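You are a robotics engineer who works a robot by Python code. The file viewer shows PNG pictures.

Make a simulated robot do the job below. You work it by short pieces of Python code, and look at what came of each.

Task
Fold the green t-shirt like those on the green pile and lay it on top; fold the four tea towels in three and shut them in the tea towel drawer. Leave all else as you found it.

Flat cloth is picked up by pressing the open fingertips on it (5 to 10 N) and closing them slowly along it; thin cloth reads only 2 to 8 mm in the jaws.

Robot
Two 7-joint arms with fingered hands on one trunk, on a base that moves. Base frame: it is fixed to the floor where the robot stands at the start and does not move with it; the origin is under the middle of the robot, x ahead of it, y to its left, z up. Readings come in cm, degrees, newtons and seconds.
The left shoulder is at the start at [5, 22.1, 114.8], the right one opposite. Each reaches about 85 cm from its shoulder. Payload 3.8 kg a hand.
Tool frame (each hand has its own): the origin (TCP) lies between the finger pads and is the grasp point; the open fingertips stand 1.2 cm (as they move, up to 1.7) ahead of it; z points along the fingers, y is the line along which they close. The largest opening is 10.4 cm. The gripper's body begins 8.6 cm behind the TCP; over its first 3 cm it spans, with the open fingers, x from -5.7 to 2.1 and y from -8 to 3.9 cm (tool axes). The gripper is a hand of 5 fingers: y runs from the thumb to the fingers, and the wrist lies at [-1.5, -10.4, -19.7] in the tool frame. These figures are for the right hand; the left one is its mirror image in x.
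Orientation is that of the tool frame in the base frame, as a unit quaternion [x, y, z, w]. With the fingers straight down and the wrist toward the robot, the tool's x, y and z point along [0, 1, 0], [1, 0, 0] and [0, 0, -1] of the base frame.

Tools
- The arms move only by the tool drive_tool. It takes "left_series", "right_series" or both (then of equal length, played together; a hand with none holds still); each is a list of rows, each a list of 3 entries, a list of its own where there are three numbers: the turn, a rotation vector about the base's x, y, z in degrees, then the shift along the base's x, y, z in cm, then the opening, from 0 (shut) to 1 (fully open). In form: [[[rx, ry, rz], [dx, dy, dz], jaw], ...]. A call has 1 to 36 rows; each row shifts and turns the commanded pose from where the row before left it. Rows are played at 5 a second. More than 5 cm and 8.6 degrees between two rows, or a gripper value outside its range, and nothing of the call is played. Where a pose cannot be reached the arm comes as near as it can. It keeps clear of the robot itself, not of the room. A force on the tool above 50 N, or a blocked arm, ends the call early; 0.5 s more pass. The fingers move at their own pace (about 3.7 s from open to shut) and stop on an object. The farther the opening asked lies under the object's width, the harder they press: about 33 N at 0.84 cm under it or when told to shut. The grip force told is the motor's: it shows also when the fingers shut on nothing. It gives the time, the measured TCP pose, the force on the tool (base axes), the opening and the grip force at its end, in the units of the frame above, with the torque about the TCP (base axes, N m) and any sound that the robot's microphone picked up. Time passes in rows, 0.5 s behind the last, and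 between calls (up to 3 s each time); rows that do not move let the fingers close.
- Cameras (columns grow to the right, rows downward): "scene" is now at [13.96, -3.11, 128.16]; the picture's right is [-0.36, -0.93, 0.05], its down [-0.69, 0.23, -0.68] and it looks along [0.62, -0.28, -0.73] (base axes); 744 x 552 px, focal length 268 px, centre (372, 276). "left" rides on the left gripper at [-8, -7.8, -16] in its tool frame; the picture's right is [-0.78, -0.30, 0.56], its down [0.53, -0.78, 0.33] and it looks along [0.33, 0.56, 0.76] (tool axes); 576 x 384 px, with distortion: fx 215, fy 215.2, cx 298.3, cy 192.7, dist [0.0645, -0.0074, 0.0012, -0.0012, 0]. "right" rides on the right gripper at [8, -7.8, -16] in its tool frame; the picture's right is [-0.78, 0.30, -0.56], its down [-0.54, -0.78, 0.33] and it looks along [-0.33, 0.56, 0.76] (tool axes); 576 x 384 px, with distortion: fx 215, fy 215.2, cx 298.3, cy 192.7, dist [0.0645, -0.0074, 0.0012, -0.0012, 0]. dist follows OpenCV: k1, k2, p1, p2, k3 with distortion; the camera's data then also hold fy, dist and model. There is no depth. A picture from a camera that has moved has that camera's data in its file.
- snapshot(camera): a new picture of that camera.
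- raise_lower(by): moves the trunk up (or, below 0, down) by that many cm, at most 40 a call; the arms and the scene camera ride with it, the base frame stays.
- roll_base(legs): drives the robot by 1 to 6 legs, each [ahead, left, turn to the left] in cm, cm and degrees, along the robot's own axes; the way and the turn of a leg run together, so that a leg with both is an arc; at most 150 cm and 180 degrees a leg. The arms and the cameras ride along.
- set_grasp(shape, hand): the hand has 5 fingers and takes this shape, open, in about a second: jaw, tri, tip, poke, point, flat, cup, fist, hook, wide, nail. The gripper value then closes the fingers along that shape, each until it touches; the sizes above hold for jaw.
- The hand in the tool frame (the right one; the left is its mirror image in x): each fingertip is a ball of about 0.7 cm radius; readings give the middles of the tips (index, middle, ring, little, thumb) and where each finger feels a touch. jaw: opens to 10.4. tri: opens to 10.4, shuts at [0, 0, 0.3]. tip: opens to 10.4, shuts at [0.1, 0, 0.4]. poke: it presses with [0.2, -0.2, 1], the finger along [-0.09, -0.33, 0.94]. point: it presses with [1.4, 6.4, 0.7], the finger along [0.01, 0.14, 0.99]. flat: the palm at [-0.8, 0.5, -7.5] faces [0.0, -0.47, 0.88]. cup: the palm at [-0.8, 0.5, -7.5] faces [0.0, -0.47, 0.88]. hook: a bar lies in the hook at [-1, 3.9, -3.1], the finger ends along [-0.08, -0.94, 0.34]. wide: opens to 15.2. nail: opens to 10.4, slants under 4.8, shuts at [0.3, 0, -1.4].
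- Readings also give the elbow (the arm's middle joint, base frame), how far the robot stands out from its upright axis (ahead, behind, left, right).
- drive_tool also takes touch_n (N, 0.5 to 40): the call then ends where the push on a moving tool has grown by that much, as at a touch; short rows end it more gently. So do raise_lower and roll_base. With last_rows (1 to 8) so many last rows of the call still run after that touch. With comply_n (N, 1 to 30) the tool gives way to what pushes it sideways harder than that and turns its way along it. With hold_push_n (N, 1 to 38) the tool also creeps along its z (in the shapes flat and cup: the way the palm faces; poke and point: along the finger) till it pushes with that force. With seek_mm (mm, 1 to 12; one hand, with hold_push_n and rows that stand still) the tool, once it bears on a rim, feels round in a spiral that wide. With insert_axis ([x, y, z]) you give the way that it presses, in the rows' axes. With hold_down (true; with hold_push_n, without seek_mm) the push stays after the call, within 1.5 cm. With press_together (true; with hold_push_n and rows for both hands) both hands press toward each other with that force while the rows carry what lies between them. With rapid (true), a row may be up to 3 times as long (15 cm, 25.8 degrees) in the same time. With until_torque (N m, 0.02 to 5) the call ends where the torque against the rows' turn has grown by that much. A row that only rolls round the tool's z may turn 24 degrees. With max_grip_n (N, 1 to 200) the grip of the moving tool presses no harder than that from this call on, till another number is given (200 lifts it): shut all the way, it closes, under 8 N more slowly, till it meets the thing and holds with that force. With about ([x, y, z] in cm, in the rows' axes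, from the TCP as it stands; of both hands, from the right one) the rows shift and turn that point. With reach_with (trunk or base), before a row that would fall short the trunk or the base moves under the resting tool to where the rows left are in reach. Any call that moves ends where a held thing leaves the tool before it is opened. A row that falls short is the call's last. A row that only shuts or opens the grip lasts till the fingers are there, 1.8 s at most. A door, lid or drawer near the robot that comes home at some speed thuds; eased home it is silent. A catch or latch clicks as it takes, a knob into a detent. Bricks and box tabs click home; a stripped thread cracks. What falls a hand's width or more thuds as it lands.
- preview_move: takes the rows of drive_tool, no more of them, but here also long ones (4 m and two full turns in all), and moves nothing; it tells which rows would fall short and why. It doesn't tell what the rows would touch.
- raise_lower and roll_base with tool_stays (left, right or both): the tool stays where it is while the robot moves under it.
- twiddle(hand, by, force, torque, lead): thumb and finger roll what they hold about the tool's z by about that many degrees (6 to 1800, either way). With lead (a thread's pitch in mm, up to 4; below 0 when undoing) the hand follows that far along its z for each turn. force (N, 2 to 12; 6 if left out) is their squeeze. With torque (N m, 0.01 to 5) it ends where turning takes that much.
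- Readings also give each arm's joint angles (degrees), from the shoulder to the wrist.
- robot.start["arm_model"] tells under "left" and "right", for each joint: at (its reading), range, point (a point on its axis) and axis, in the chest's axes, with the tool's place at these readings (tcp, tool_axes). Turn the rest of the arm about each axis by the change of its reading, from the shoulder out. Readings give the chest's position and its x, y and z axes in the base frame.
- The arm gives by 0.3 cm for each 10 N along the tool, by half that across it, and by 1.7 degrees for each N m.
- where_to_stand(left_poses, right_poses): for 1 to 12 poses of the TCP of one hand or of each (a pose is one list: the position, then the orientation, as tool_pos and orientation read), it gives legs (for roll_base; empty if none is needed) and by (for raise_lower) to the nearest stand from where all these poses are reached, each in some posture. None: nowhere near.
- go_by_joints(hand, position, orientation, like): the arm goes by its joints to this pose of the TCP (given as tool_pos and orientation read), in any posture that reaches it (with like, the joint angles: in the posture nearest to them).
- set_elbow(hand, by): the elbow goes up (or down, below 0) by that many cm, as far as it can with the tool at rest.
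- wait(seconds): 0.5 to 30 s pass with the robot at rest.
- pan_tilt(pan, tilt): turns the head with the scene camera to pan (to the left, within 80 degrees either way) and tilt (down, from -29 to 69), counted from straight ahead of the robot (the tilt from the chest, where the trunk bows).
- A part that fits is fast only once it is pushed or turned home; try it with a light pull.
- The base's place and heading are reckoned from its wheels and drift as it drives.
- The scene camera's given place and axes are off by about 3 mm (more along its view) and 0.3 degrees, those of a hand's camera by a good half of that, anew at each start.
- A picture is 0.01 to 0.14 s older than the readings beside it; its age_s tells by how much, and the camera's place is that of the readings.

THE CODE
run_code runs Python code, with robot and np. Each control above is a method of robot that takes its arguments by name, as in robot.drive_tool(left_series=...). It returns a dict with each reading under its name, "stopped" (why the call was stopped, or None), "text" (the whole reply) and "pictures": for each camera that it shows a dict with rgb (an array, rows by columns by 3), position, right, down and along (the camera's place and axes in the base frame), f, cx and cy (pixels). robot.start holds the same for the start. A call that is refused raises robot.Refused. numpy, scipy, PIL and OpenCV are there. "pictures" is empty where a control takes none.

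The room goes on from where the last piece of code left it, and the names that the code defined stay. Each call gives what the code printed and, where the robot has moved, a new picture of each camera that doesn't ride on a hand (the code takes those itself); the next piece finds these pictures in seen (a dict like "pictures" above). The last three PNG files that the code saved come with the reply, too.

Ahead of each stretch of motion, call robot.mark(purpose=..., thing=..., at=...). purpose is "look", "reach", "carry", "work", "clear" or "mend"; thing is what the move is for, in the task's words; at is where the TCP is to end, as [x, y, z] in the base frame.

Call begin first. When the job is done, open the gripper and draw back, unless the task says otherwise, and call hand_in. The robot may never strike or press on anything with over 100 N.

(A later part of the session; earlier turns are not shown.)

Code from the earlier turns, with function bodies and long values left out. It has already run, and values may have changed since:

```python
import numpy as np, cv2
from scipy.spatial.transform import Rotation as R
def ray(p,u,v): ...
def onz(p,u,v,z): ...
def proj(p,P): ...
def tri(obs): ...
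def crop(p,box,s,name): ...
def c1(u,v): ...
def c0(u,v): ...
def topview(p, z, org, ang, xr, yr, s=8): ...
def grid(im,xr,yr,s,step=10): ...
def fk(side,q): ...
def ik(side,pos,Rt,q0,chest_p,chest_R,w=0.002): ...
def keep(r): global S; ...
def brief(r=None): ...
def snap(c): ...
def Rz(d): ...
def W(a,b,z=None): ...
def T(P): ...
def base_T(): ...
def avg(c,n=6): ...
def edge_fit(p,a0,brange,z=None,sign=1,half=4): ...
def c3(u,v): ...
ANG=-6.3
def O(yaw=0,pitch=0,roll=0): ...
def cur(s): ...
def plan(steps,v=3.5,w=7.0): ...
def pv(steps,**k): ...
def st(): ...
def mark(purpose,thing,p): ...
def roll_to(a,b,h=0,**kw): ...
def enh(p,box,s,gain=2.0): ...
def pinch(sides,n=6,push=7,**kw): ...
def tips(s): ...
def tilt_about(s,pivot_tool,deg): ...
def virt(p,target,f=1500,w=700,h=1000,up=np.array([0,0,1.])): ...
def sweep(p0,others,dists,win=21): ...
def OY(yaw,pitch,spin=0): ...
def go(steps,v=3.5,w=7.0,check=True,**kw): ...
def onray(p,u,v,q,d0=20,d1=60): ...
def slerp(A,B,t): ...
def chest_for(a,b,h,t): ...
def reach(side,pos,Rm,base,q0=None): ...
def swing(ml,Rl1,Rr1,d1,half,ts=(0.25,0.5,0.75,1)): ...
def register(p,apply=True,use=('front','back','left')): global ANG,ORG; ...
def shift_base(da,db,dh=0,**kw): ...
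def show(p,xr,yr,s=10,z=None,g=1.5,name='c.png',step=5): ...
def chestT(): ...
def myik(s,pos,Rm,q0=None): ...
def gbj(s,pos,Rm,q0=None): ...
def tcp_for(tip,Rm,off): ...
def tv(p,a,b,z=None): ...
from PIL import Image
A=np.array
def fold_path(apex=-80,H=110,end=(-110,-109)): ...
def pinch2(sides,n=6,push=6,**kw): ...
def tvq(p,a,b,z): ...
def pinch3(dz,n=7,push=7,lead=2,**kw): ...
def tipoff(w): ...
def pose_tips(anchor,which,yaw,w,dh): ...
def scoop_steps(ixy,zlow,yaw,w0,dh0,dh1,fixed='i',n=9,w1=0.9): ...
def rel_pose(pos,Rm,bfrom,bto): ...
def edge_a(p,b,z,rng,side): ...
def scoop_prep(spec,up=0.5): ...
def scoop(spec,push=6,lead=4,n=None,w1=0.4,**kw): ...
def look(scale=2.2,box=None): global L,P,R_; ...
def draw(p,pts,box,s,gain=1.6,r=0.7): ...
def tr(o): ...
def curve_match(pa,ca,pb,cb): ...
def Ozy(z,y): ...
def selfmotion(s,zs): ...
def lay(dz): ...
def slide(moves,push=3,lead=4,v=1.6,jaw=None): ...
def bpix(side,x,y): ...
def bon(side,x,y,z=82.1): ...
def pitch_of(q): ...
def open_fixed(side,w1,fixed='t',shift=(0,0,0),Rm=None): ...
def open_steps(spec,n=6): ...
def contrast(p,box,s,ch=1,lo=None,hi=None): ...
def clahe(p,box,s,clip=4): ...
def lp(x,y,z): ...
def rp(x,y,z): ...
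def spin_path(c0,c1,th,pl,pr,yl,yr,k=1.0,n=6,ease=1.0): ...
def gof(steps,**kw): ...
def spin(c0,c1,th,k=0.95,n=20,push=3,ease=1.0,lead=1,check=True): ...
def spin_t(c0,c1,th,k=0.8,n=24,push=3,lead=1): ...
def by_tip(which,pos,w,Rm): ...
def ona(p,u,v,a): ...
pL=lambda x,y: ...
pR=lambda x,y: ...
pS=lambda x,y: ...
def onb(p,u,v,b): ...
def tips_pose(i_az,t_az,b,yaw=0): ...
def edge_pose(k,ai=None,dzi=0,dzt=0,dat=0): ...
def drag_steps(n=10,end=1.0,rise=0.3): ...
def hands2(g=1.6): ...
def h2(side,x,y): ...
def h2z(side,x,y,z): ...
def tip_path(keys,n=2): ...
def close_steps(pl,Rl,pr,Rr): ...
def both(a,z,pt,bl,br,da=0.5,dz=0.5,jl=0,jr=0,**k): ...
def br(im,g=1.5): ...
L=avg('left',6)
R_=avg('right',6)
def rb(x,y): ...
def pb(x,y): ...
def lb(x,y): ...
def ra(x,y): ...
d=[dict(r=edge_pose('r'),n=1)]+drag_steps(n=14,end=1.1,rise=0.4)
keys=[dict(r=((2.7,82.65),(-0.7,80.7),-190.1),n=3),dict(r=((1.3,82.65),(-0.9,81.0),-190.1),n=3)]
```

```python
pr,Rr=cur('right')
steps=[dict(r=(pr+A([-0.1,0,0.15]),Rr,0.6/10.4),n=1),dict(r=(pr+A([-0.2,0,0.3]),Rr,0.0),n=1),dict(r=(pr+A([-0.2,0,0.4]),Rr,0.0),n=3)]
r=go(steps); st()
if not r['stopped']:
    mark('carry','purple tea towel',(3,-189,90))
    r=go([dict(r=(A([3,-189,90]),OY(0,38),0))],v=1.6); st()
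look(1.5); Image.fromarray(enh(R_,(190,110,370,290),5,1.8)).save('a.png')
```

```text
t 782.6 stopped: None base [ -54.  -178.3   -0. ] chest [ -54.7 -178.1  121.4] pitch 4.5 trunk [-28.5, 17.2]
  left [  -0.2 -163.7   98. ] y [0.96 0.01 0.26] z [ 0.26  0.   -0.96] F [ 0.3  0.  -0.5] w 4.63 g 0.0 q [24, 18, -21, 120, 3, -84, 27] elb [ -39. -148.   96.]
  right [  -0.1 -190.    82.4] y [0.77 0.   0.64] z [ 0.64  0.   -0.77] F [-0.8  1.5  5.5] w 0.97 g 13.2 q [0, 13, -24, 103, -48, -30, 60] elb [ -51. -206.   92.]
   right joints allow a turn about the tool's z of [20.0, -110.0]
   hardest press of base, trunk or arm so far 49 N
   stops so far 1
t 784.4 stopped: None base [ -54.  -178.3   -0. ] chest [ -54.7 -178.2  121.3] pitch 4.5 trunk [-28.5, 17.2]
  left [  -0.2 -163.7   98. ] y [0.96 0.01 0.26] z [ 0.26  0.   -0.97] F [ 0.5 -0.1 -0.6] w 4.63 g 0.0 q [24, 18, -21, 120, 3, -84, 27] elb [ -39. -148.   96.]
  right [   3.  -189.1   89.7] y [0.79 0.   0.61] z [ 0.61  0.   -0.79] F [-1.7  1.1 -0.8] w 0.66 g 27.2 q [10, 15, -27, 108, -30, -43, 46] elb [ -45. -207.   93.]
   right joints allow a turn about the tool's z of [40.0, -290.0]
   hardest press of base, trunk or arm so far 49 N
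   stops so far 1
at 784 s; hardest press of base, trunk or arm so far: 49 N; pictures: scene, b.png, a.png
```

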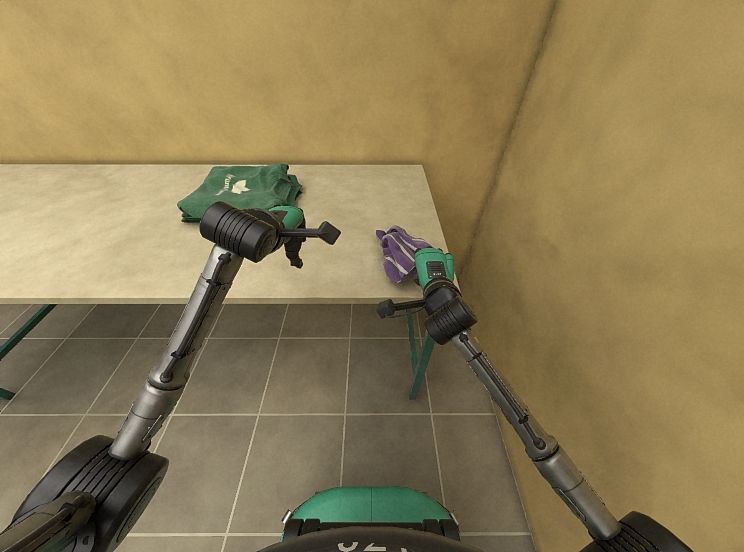

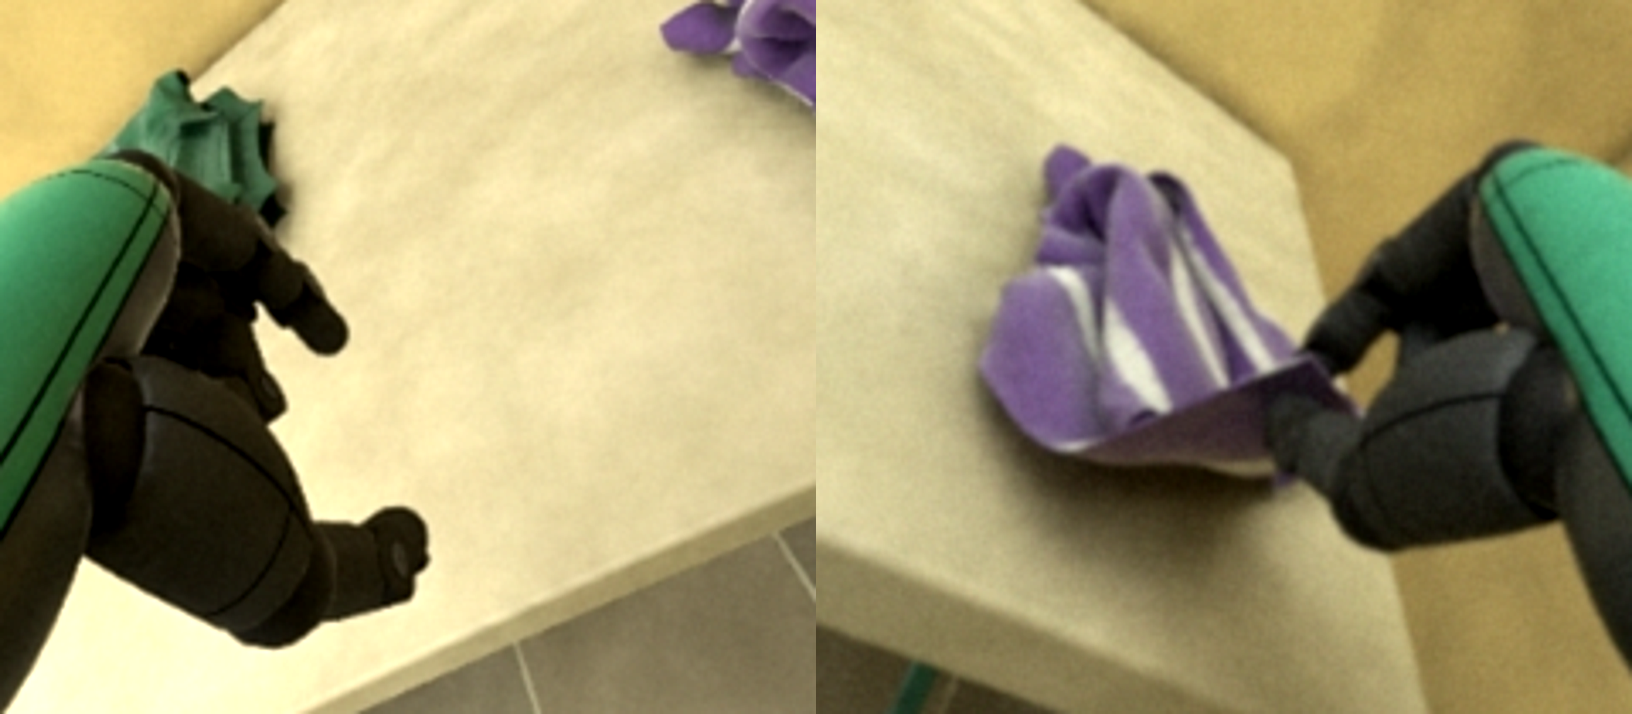

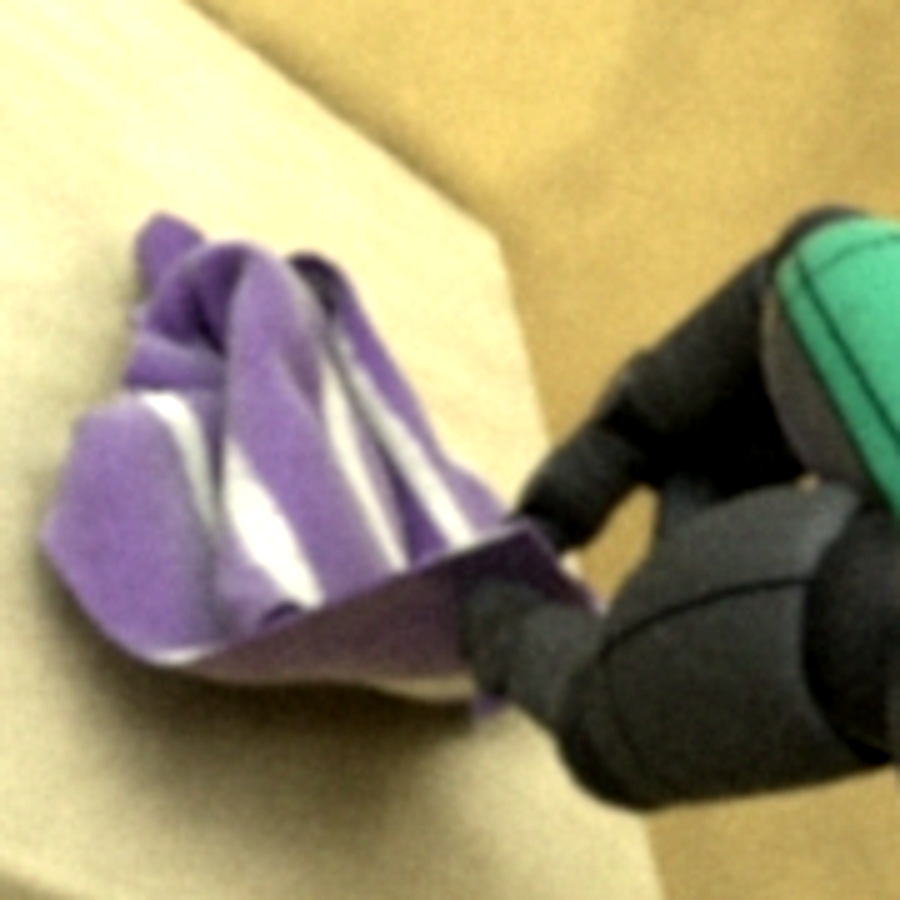

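```python
mark('carry','purple tea towel',(10,-186,137))
r=go([dict(r=(A([8,-187.5,104]),OY(0,46),0)),dict(r=(A([10,-186,120.5]),OY(0,58),0))],v=3.0); st()
if not r['stopped']:
    r=keep(robot.raise_lower(by=16.5)); st()
look(1.5); Image.fromarray(np.concatenate([enh(L,(0,0,576,384),1.5,1.5),enh(R_,(0,0,576,384),1.5,1.5)],1)).save('b.png')
```

```text
t 787.4 stopped: None base [ -54.  -178.3   -0. ] chest [ -54.6 -178.2  121.3] pitch 4.5 trunk [-28.5, 17.2]
  left [  -0.2 -163.7   98. ] y [0.96 0.01 0.26] z [ 0.26  0.   -0.97] F [ 0.2  0.  -0.3] w 4.63 g 0.1 q [25, 18, -21, 120, 3, -84, 27] elb [ -38. -148.   96.]
  right [  10.  -186.1  120.5] y [0.53 0.   0.85] z [ 0.85 -0.   -0.53] F [-1.2  0.6 -0.8] w 0.41 g 27.7 q [45, 12, -31, 110, -21, -58, 39] elb [ -30. -205.  101.]
   right joints allow a turn about the tool's z of [60.0, -250.0]
   hardest press of base, trunk or arm so far 49 N
   stops so far 1
t 790.0 stopped: None base [ -54.  -178.3   -0. ] chest [ -56.9 -178.1  138. ] pitch 0.0 trunk [-45.0, 0.7]
  left [  -0.2 -163.7  114.3] y [0.97 0.01 0.26] z [ 0.26  0.   -0.97] F [-0.1  0.1 -0.4] w 4.63 g 0.1 q [21, 12, -17, 114, 0, -81, 21] elb [ -40. -151.  112.]
  right [  10.  -186.   136.8] y [0.53 0.   0.85] z [ 0.85 -0.   -0.53] F [-0.5  1.1 -0.9] w 0.41 g 27.6 q [35, -4, -19, 105, -24, -49, 23] elb [ -34. -198.  116.]
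   hardest press of base, trunk or arm so far 49 N
   stops so far 1
at 790 s; hardest press of base, trunk or arm so far: 49 N; pictures: scene, b.png
```

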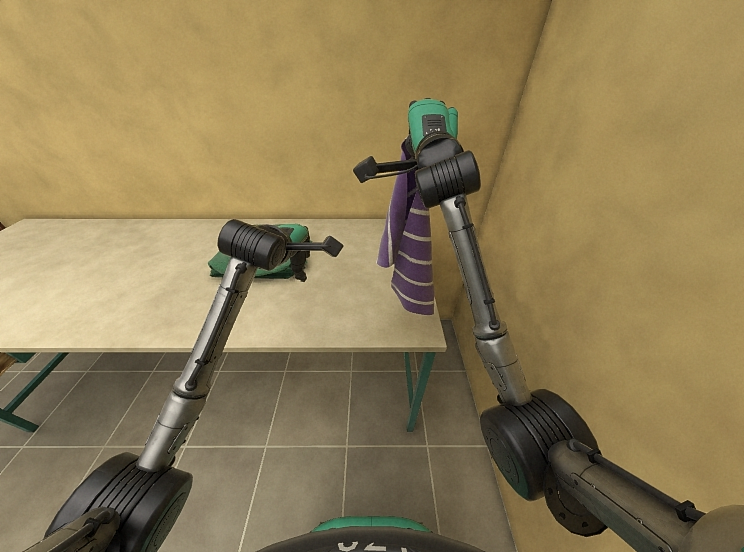

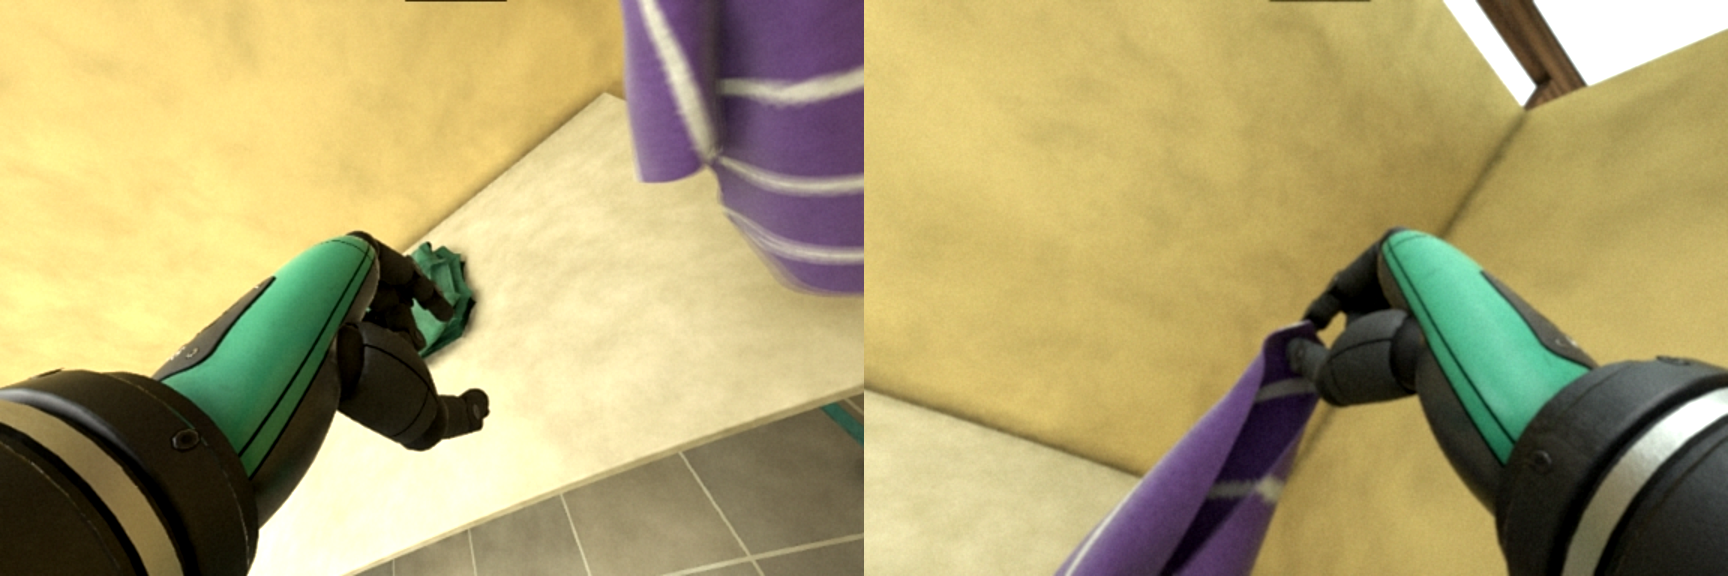

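```python
L=avg('left',4);P=avg('scene',4);R_=avg('right',2)
Image.fromarray(np.concatenate([enh(P,(360,130,460,330),5,1.7),enh(L,(390,0,576,200),5,1.5)],1)).save('a.png')
```

```text
at 794 s; hardest press of base, trunk or arm so far: 49 N; pictures: a.png
```

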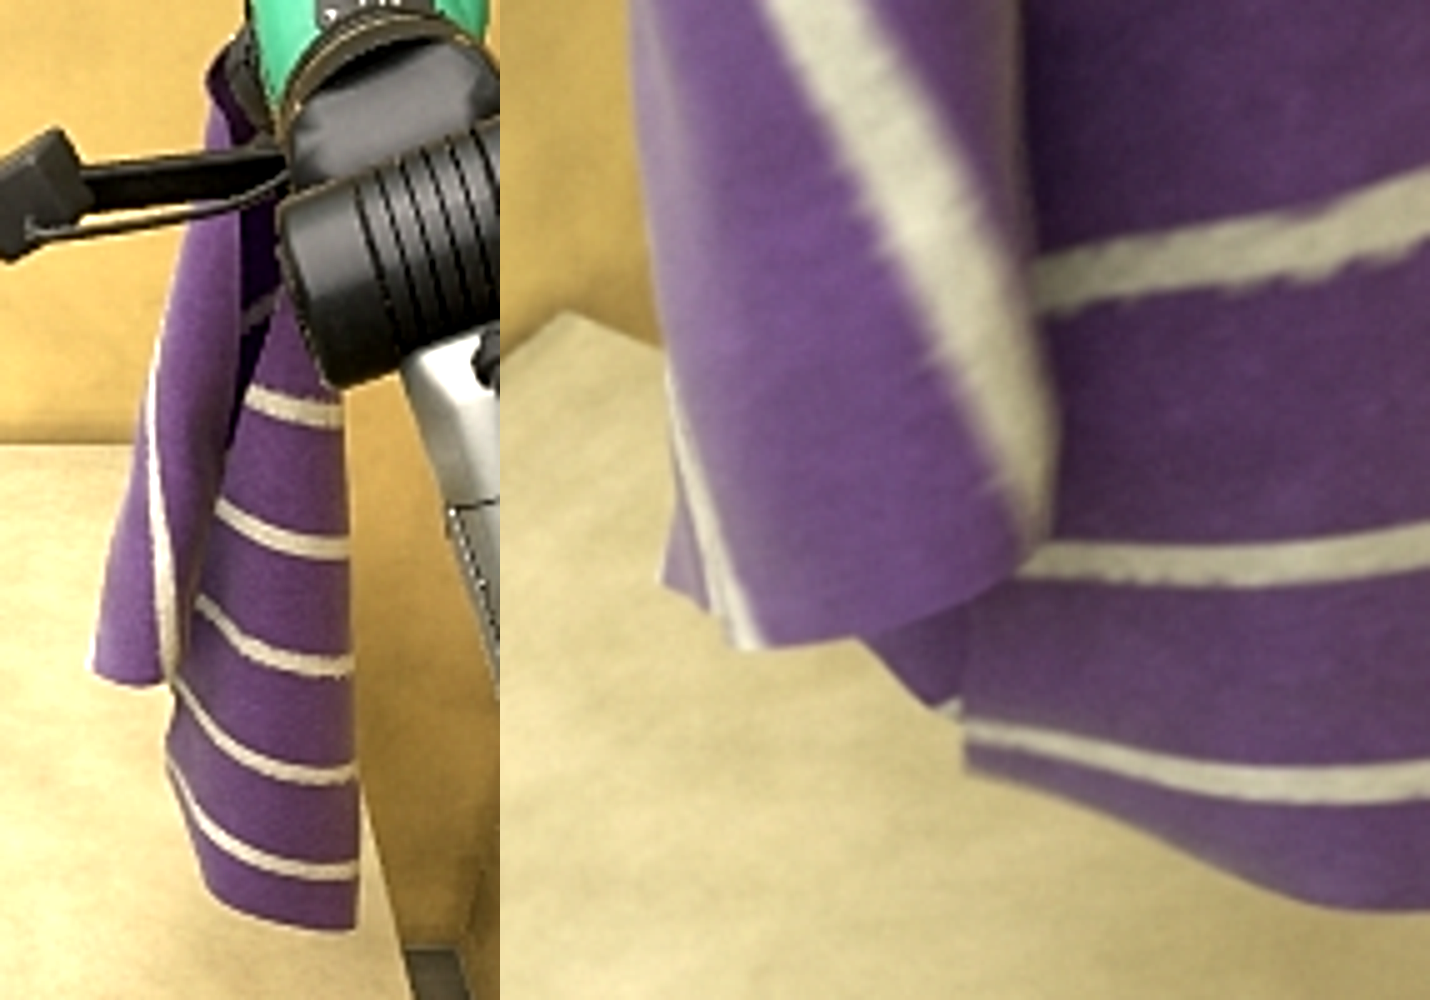

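```python
def sa(x,y): return (P,360+x/5,130+y/5)
def la(x,y): return (L,390+(x-500)/5,y/5)
print('stripe1 end',tr([sa(172,682),la(1028,555)]))
print('stripe2 end',tr([sa(93,672),la(750,648)]))
print('mid rim',tr([sa(130,686),la(890,628)]))
print('C2?',tr([sa(168,775),la(965,772)]),' stripe40',tr([sa(168,760),la(965,735)]))
print(T(L['position']).round(1),T(P['position']).round(1),T(R_['position']).round(1))
Image.fromarray(np.concatenate([enh(P,(370,200,430,300),10,2.0),enh(R_,(120,184,320,384),5,2.2)],1)).save('a.png')
```

```text
stripe1 end (array([   8. , -183.9,  106.7]), 0.26)
stripe2 end (array([  10.7, -180. ,  105.5]), 0.05)
mid rim (array([   8.8, -181.8,  105.9]), 0.13)
C2? (array([  12. , -184.4,   96. ]), 0.36)  stripe40 (array([  11.7, -184.4,   97.6]), 0.22)
[ -11.7 -171.7  127.9] [ -45.6 -178.2  152.1] [  -7.8 -178.   138.8]
at 794 s; hardest press of base, trunk or arm so far: 49 N; pictures: a.png
```

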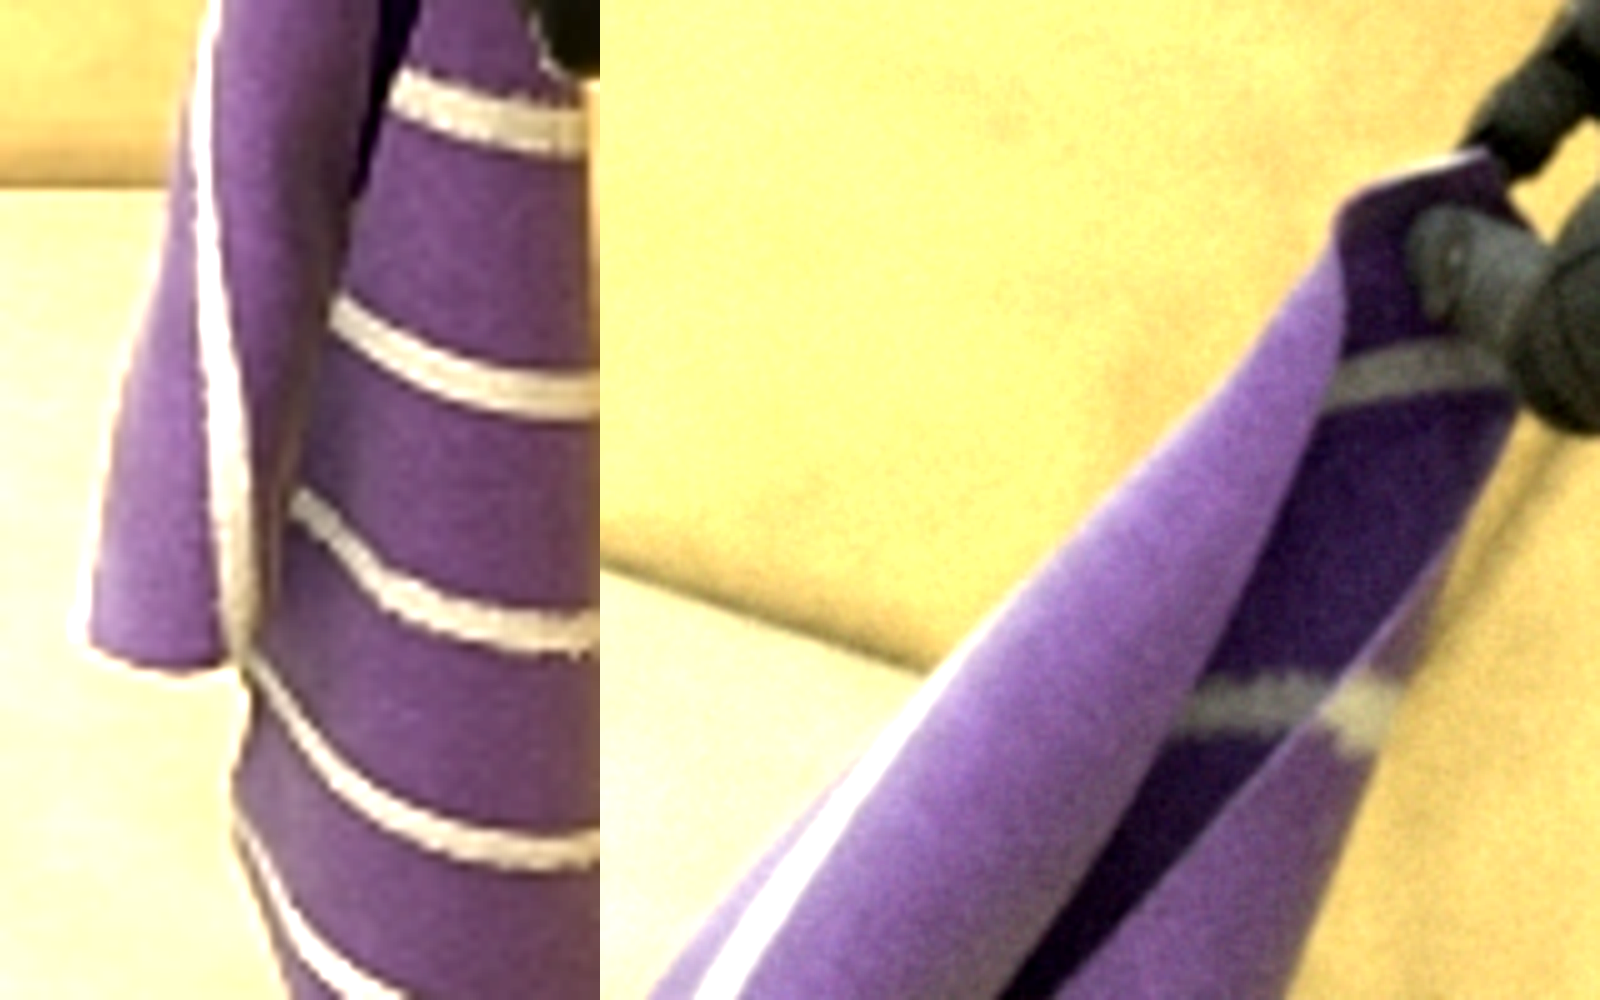

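```python
for z,pt,a in ((136,20,12),(135,10,12),(134,0,14),(134,0,18),(134,-10,20)):
    print(z,pt,a,reach('right',A([a,-187,z]),OY(0,pt),(-54,-178.3,0,22),S['right_joint angles']))
```

```text
136 20 12 ([66, -10, -9, 77, -8, -88, 11], np.float64(0.0), [-26.0, -195.0, 126.0], [-5.0, -189.0, 151.0])
135 10 12 ([73, -11, -6, 66, -7, -93, 10], np.float64(0.0), [-25.0, -195.0, 130.0], [-2.0, -189.0, 153.0])
134 0 14 ([87, -11, -3, 38, -4, -89, 11], np.float64(0.0), [-24.0, -195.0, 137.0], [4.0, -189.0, 154.0])
134 0 18 ([101, -11, 2, 11, -7, -73, 11], np.float64(1.6), [-25.0, -195.0, 144.0], [6.0, -189.0, 153.0])
134 -10 20 ([101, -11, 16, 11, -19, -77, 9], np.float64(6.2), [-25.0, -195.0, 144.0], [6.0, -190.0, 153.0])
at 794 s; hardest press of base, trunk or arm so far: 49 N; pictures: none, as the robot has not moved
```

```python
mark('work','purple tea towel',(10,-187,135))
r=go([dict(r=(A([10,-187,135]),OY(0,6),0))],w=5.0); st()
keep(robot.wait(seconds=1.0))
L=avg('left',3);P=avg('scene',3);R_=avg('right',3)
Image.fromarray(np.concatenate([enh(P,(360,130,460,330),5,1.7),enh(L,(390,0,576,200),5,1.5)],1)).save('a.png'); Image.fromarray(enh(R_,(140,130,400,384),4,1.8)).save('b.png')
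```

```text
t 796.8 stopped: None base [ -54.  -178.3   -0. ] chest [ -56.9 -178.1  138. ] pitch 0.0 trunk [-45.0, 0.7]
  left [  -0.2 -163.7  114.5] y [0.96 0.01 0.26] z [ 0.26  0.   -0.97] F [ 0.3 -0.1 -0.2] w 4.63 g 0.1 q [21, 12, -17, 114, 0, -81, 21] elb [ -40. -151.  112.]
  right [   9.9 -187.   135.2] y [0.99 0.   0.11] z [ 0.11  0.   -0.99] F [-1.1  1.2 -0.8] w 0.42 g 28.5 q [78, 11, -38, 71, 29, -94, 31] elb [ -24. -204.  134.]
   right joints allow a turn about the tool's z of [60.0, -70.0]
   hardest press of base, trunk or arm so far 49 N
   stops so far 1
at 798 s; hardest press of base, trunk or arm so far: 49 N; pictures: scene, a.png, b.png
```

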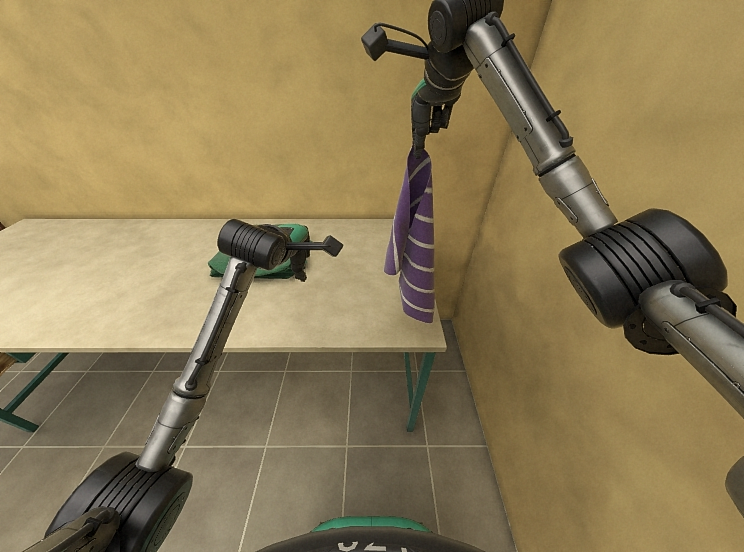

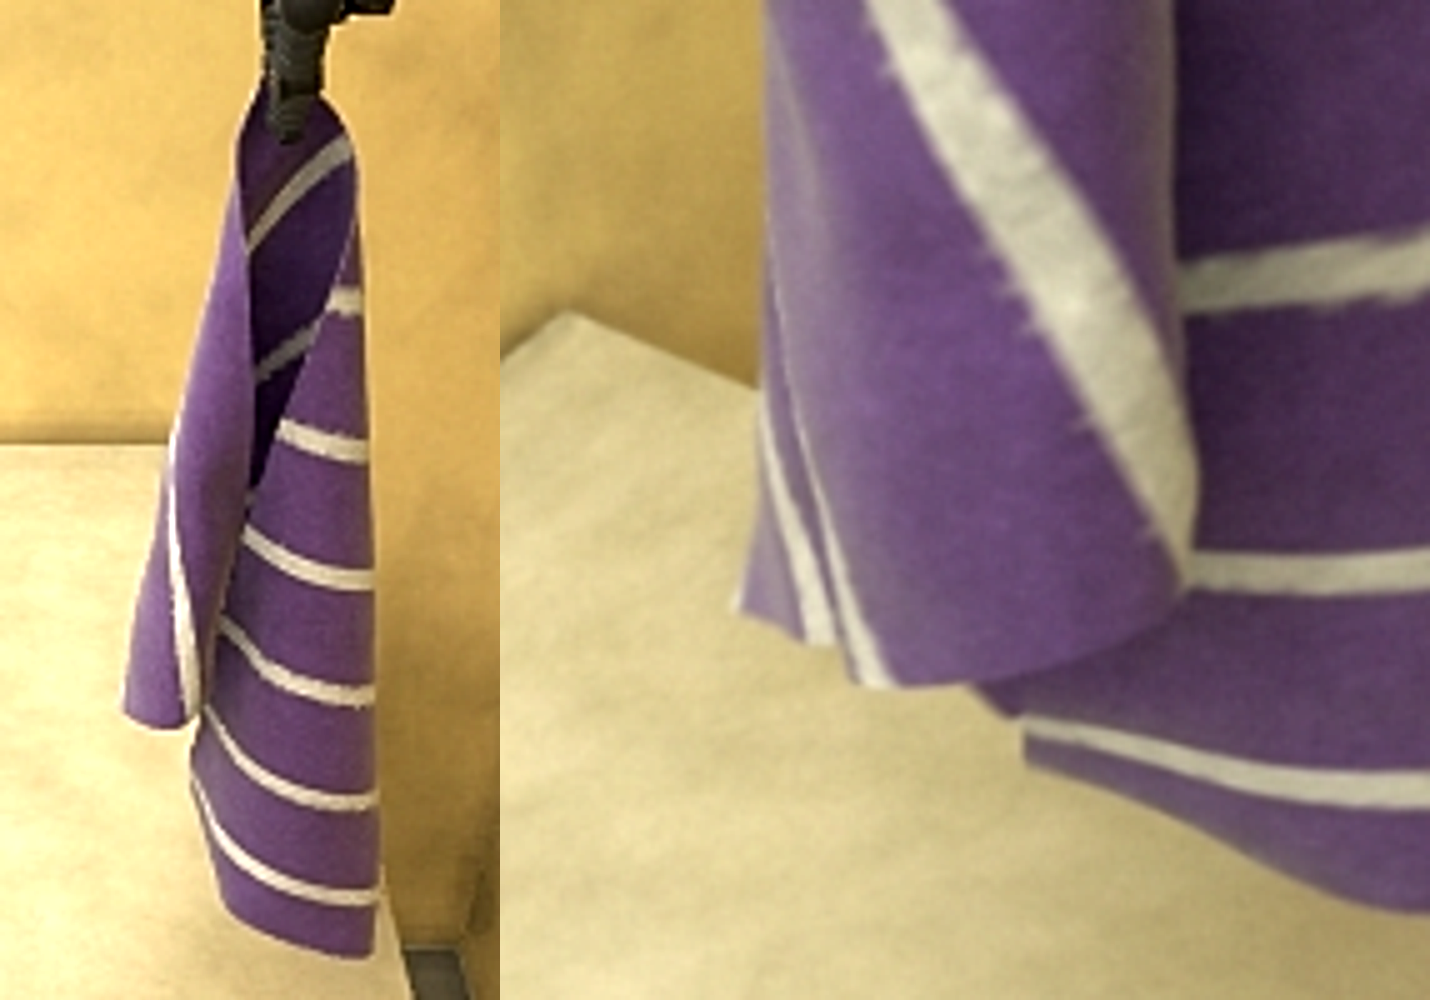

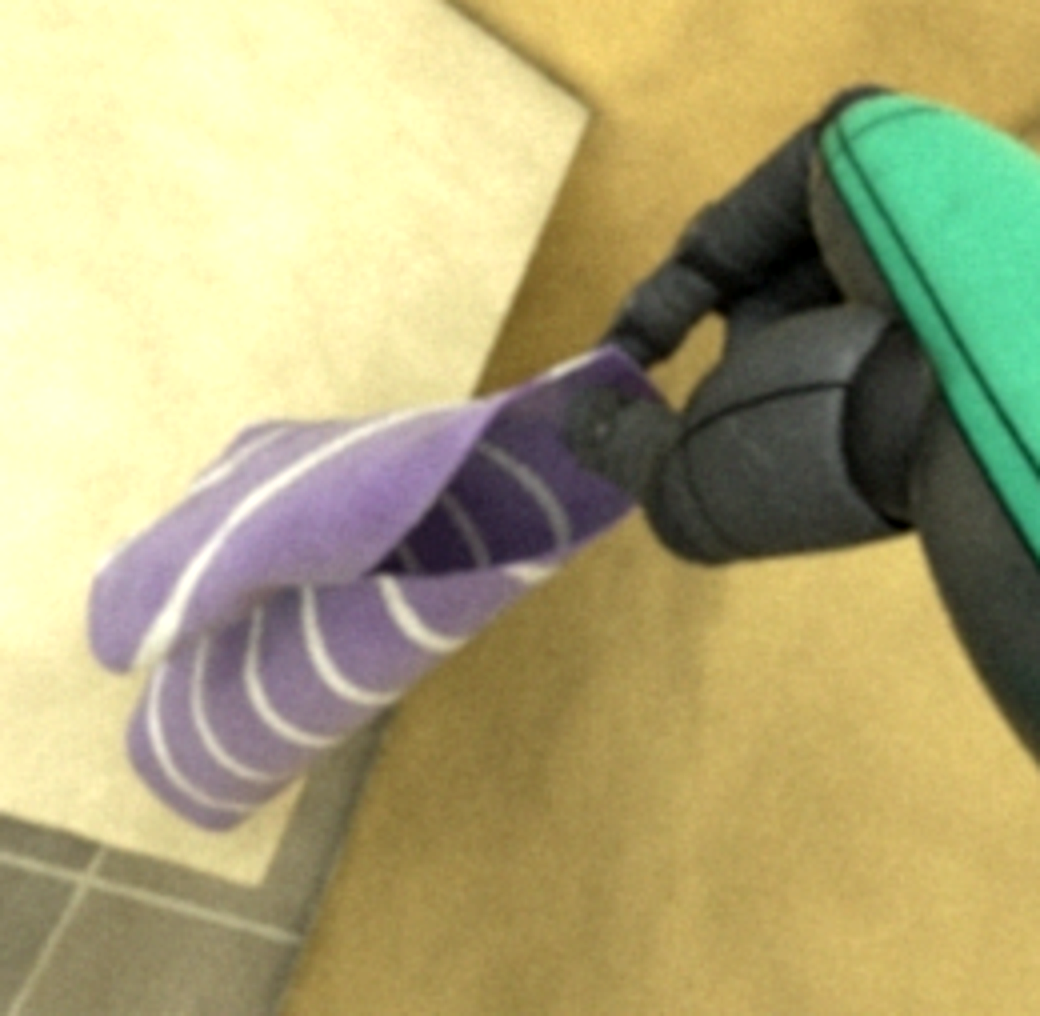

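```python
def rb4(x,y): return (140+x/4,130+y/4)
def on_curve(p1,uv,p2,curve,rng=(-2,20)):
    c=np.array(curve,float); best=None
    for a in np.arange(*rng,0.05):
        o,d=ray(p1,*uv); o=T(o); d=Rz(-ANG)@d; X=o+d*(a-o[0])/d[0]
        q=np.ravel(proj(p2,W(*X)))[:2]
        dd=min(np.linalg.norm(q-(c[i]+(c[i+1]-c[i])*np.clip((q-c[i])@(c[i+1]-c[i])/((c[i+1]-c[i])@(c[i+1]-c[i])),0,1))) for i in range(len(c)-1))
        if best is None or dd<best[0]: best=(round(dd,1),X.round(1))
    return best
edge=[rb4(*p) for p in ((612,347),(550,375),(500,400),(470,450),(430,510),(375,570),(300,585),(230,612))]
for p in ((262,90),(240,135),(238,175),(245,230),(251,330),(252,430),(245,520)): print(p,on_curve(P,sa(*p)[1:],R_,edge))
ledge=[rb4(*p) for p in ((640,500),(590,540),(520,565),(440,572),(375,575))]
for p in ((352,200),(335,290),(300,380),(278,430)): print('long',p,on_curve(P,sa(*p)[1:],R_,ledge))
s1=[rb4(*p) for p in ((440,410),(370,425),(290,465),(220,525),(175,610),(140,660))]
for p in ((172,460),(175,560),(185,660),(190,715)): print('stripe1',p,on_curve(P,sa(*p)[1:],R_,s1))
st1=[rb4(*p) for p in ((480,445),(530,475),(565,520),(565,550))]
for p in ((252,240),(300,180),(345,150)): print('inner stripe1',p,on_curve(P,sa(*p)[1:],R_,st1))
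print(tr([sa(190,718),(R_,*rb4(140,662))]),tr([sa(192,718),la(1182,590)]))
```

```text
(262, 90) (np.float64(0.1), array([  11. , -186.2,  135.3]))
(240, 135) (np.float64(0.1), array([  10.1, -185.4,  133.8]))
(238, 175) (np.float64(0.0), array([  10.4, -185.4,  132.2]))
(245, 230) (np.float64(0.0), array([   9.7, -185.9,  130.1]))
(251, 330) (np.float64(0.0), array([   8.3, -186.3,  126.4]))
(252, 430) (np.float64(0.0), array([   8.4, -186.8,  121.6]))
(245, 520) (np.float64(0.0), array([   9.1, -187.1,  116.3]))
long (352, 200) (np.float64(0.1), array([   9.9, -190.2,  131.3]))
long (335, 290) (np.float64(0.1), array([   9. , -189.8,  127.9]))
long (300, 380) (np.float64(0.0), array([   8.9, -188.8,  123.8]))
long (278, 430) (np.float64(0.0), array([   9. , -188.1,  121.3]))
stripe1 (172, 460) (np.float64(0.0), array([  10.8, -183.5,  118.6]))
stripe1 (175, 560) (np.float64(0.0), array([  12.1, -184.1,  111.9]))
stripe1 (185, 660) (np.float64(0.0), array([  15.1, -185.4,  102.8]))
stripe1 (190, 715) (np.float64(0.0), array([  16.9, -186.2,   96.9]))
inner stripe1 (252, 240) (np.float64(0.3), array([  10.4, -186.3,  129.5]))
inner stripe1 (300, 180) (np.float64(0.1), array([   8.3, -187.6,  132.7]))
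inner stripe1 (345, 150) (np.float64(18.3), array([   7.3, -189.1,  134.2]))
(array([   6.4, -184.6,  105.9]), 0.26) (array([   5.8, -184.8,  106.1]), 0.27)
at 798 s; hardest press of base, trunk or arm so far: 49 N; pictures: none, as the robot has not moved
```

```python
def side_R(yaw,down=0):
    "left hand, fingers level and ahead, index to the left"
    z=A([1,0,0.]);y=A([0,1,0.]);M=np.c_[np.cross(y,z),y,z]
    return Rz(yaw)@R.from_euler('y',down,degrees=True).as_matrix()@M
q=S['left_joint angles']
for yaw in (-10,-20,-30):
    q1=q
    for p in ((5,-183.5,127),(9.9,-185.2,127),(7.5,-183,118),(4.5,-181,109)):
        o=reach('left',A(p),side_R(yaw,5),(-54,-178.3,0,22),q1); q1=o[0]; print(yaw,p,o)
Rm=side_R(-20,5); pre=A([9.9,-185.2,127])-4.5*Rm[:,2]
pv([dict(l=(A([0,-173,121]),slerp(cur('left')[1],Rm,0.55),0.38)),dict(l=(pre,Rm,0.33))])
```

```text
-10 (5, -183.5, 127) ([37, -16, -46, 82, -64, -84, 149], np.float64(0.0), [-35.0, -166.0, 115.0], [-16.0, -190.0, 127.0])
-10 (9.9, -185.2, 127) ([46, -20, -43, 65, -63, -80, 156], np.float64(0.0), [-32.0, -168.0, 119.0], [-11.0, -192.0, 127.0])
-10 (7.5, -183, 118) ([36, -14, -48, 69, -66, -79, 164], np.float64(0.0), [-35.0, -165.0, 114.0], [-14.0, -190.0, 118.0])
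-10 (4.5, -181, 109) ([17, -20, -33, 69, -90, -64, 170], np.float64(0.5), [-43.0, -168.0, 110.0], [-17.0, -188.0, 110.0])
-20 (5, -183.5, 127) ([30, -14, -41, 91, -61, -72, 142], np.float64(0.0), [-37.0, -165.0, 112.0], [-17.0, -187.0, 127.0])
-20 (9.9, -185.2, 127) ([39, -17, -38, 76, -61, -68, 147], np.float64(0.0), [-34.0, -167.0, 116.0], [-12.0, -188.0, 127.0])
-20 (7.5, -183, 118) ([28, -10, -43, 79, -65, -65, 157], np.float64(0.0), [-38.0, -163.0, 112.0], [-15.0, -186.0, 118.0])
-20 (4.5, -181, 109) ([21, -4, -47, 77, -71, -64, 170], np.float64(0.0), [-41.0, -161.0, 109.0], [-18.0, -184.0, 109.0])
-30 (5, -183.5, 127) ([21, -17, -33, 98, -57, -55, 129], np.float64(0.0), [-41.0, -166.0, 111.0], [-17.0, -183.0, 127.0])
-30 (9.9, -185.2, 127) ([30, -20, -29, 84, -58, -52, 134], np.float64(0.0), [-37.0, -167.0, 114.0], [-12.0, -184.0, 127.0])
-30 (7.5, -183, 118) ([20, -13, -32, 86, -64, -47, 145], np.float64(0.0), [-41.0, -164.0, 110.0], [-15.0, -182.0, 118.0])
-30 (4.5, -181, 109) ([12, -6, -35, 84, -74, -45, 162], np.float64(0.0), [-45.0, -161.0, 108.0], [-18.0, -180.0, 109.0])
15 rows: every row is in reach
left fingertips at the last pose, as now bent (base frame): [[57.9, -191.6, 127.4], [51.7, -192.5, 126.9], [50.7, -192.4, 125.4], [50.0, -192.2, 124.3], [55.3, -197.1, 127.4]]
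at 800 s; hardest press of base, trunk or arm so far: 49 N; pictures: scene
```

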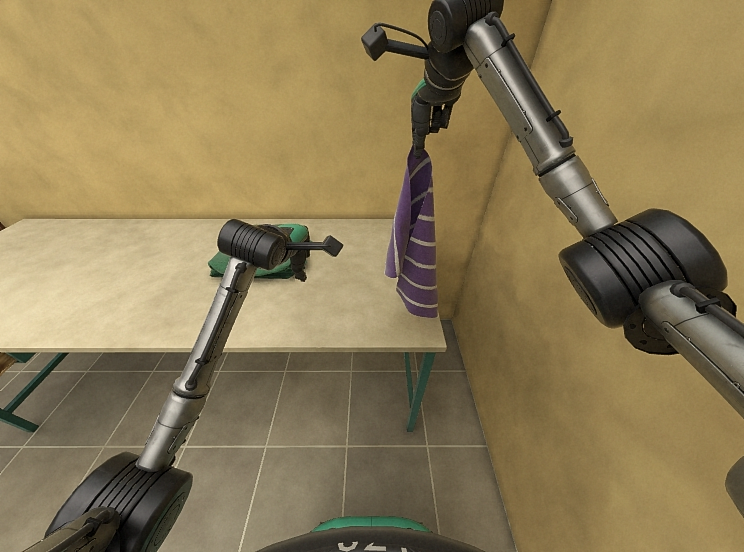

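```python
ap0=A([9.9,-187,135.2])
for ap,cw in (((8,-179,135.2),30),((8,-179,135.2),45),((6,-177,135.2),45)):
    ap=A(ap); print(ap,cw,'R',reach('right',ap,OY(-cw,6),(-54,-178.3,0,22),S['right_joint angles']))
    q1=S['left_joint angles']
    for p in ((9.9,-185.2,127),(7.5,-183,118),(4.5,-181,109)):
        pp=ap+Rz(-cw)@(A(p)-ap0); o=reach('left',pp,side_R(-10-cw,5),(-54,-178.3,0,22),q1); q1=o[0]; print('    ',pp.round(1),o)
```

```text
[   8.  -179.   135.2] 30 R ([90, -9, -46, 49, 14, -106, 60], np.float64(0.0), [-24.0, -194.0, 138.0], [-4.0, -174.0, 154.0])
     [   8.9 -177.4  127. ] ([20, -21, -13, 101, -28, -39, 95], np.float64(0.0), [-41.0, -167.0, 111.0], [-13.0, -173.0, 127.0])
     [   7.9 -174.3  118. ] ([11, -16, -10, 99, -26, -26, 98], np.float64(0.0), [-45.0, -165.0, 109.0], [-14.0, -170.0, 118.0])
     [   6.3 -171.1  109. ] ([4, -12, -7, 93, -25, -13, 100], np.float64(0.0), [-48.0, -162.0, 107.0], [-16.0, -166.0, 109.0])
[   8.  -179.   135.2] 45 R ([98, -17, -48, 28, 12, -106, 70], np.float64(0.0), [-26.0, -190.0, 141.0], [-2.0, -171.0, 154.0])
     [   9.3 -177.7  127. ] ([23, -21, -3, 100, 7, -41, 63], np.float64(0.0), [-40.0, -167.0, 112.0], [-11.0, -168.0, 127.0])
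     [   9.1 -174.5  118. ] ([16, -11, -4, 95, 21, -29, 59], np.float64(0.0), [-42.0, -162.0, 109.0], [-11.0, -164.0, 118.0])
     [   8.4 -170.9  109. ] ([13, 5, -12, 86, 35, -13, 59], np.float64(0.0), [-44.0, -154.0, 108.0], [-11.0, -161.0, 109.0])
[   6.  -177.   135.2] 45 R ([96, -18, -48, 35, 12, -110, 72], np.float64(0.0), [-26.0, -189.0, 140.0], [-4.0, -169.0, 154.0])
     [   7.3 -175.7  127. ] ([19, -21, -2, 106, 10, -44, 60], np.float64(0.0), [-41.0, -167.0, 111.0], [-13.0, -166.0, 127.0])
     [   7.1 -172.5  118. ] ([12, -11, -2, 101, 24, -32, 55], np.float64(0.0), [-44.0, -162.0, 108.0], [-13.0, -162.0, 118.0])
     [   6.4 -168.9  109. ] ([8, 6, -9, 92, 41, -15, 53], np.float64(0.0), [-46.0, -154.0, 107.0], [-13.0, -159.0, 109.0])
at 800 s; hardest press of base, trunk or arm so far: 49 N; pictures: none, as the robot has not moved
```

```python
ap=A([8.5,-180,135.2]); cw=20
tgt=ap+Rz(-cw)@(A([9.9,-185.2,127])-ap0); Rm=side_R(-15-cw,5); pre=tgt-7*Rm[:,2]+[0,1.0,0]
print(tgt.round(1),pre.round(1))
mark('reach','purple tea towel',pre)
steps=[dict(l=(A([0,-167,121]),slerp(cur('left')[1],Rm,0.55),0.38),r=(A([9.2,-183.5,135.2]),OY(-10,9),0)),dict(l=(pre,Rm,0.31),r=(ap,OY(-cw,12),0))]
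r=go(steps,w=6.0); st()
keep(robot.wait(seconds=2.0))
L=avg('left',2);P=avg('scene',2);R_=avg('right',2)
Image.fromarray(np.concatenate([enh(L,(150,40,450,340),3,1.6),enh(R_,(120,84,420,384),3,1.6)],1)).save('b.png')
```

```text
[   9.1 -178.3  127. ] [   3.4 -173.3  127.6]
t 803.6 stopped: None base [ -54.  -178.3   -0. ] chest [ -56.9 -178.1  138. ] pitch 0.0 trunk [-45.0, 0.7]
  left [   3.4 -173.4  127.6] y [ 0.57  0.82 -0.  ] z [ 0.82 -0.57 -0.08] F [ 0.7  0.3 -0.4] w 3.23 g 0.1 q [16, 5, -28, 115, -34, -53, 125] elb [ -42. -155.  111.]
  right [   8.5 -180.1  135.2] y [ 0.92 -0.34  0.21] z [ 0.19 -0.07 -0.98] F [-1.6  1.2 -1.3] w 0.42 g 28.1 q [83, 1, -51, 67, 17, -101, 57] elb [ -24. -199.  136.]
   left joints allow a turn about the tool's z of [230.0, -40.0]
   right joints allow a turn about the tool's z of [40.0, -100.0]
   hardest press of base, trunk or arm so far 49 N
   stops so far 1
at 806 s; hardest press of base, trunk or arm so far: 49 N; pictures: scene, b.png
```

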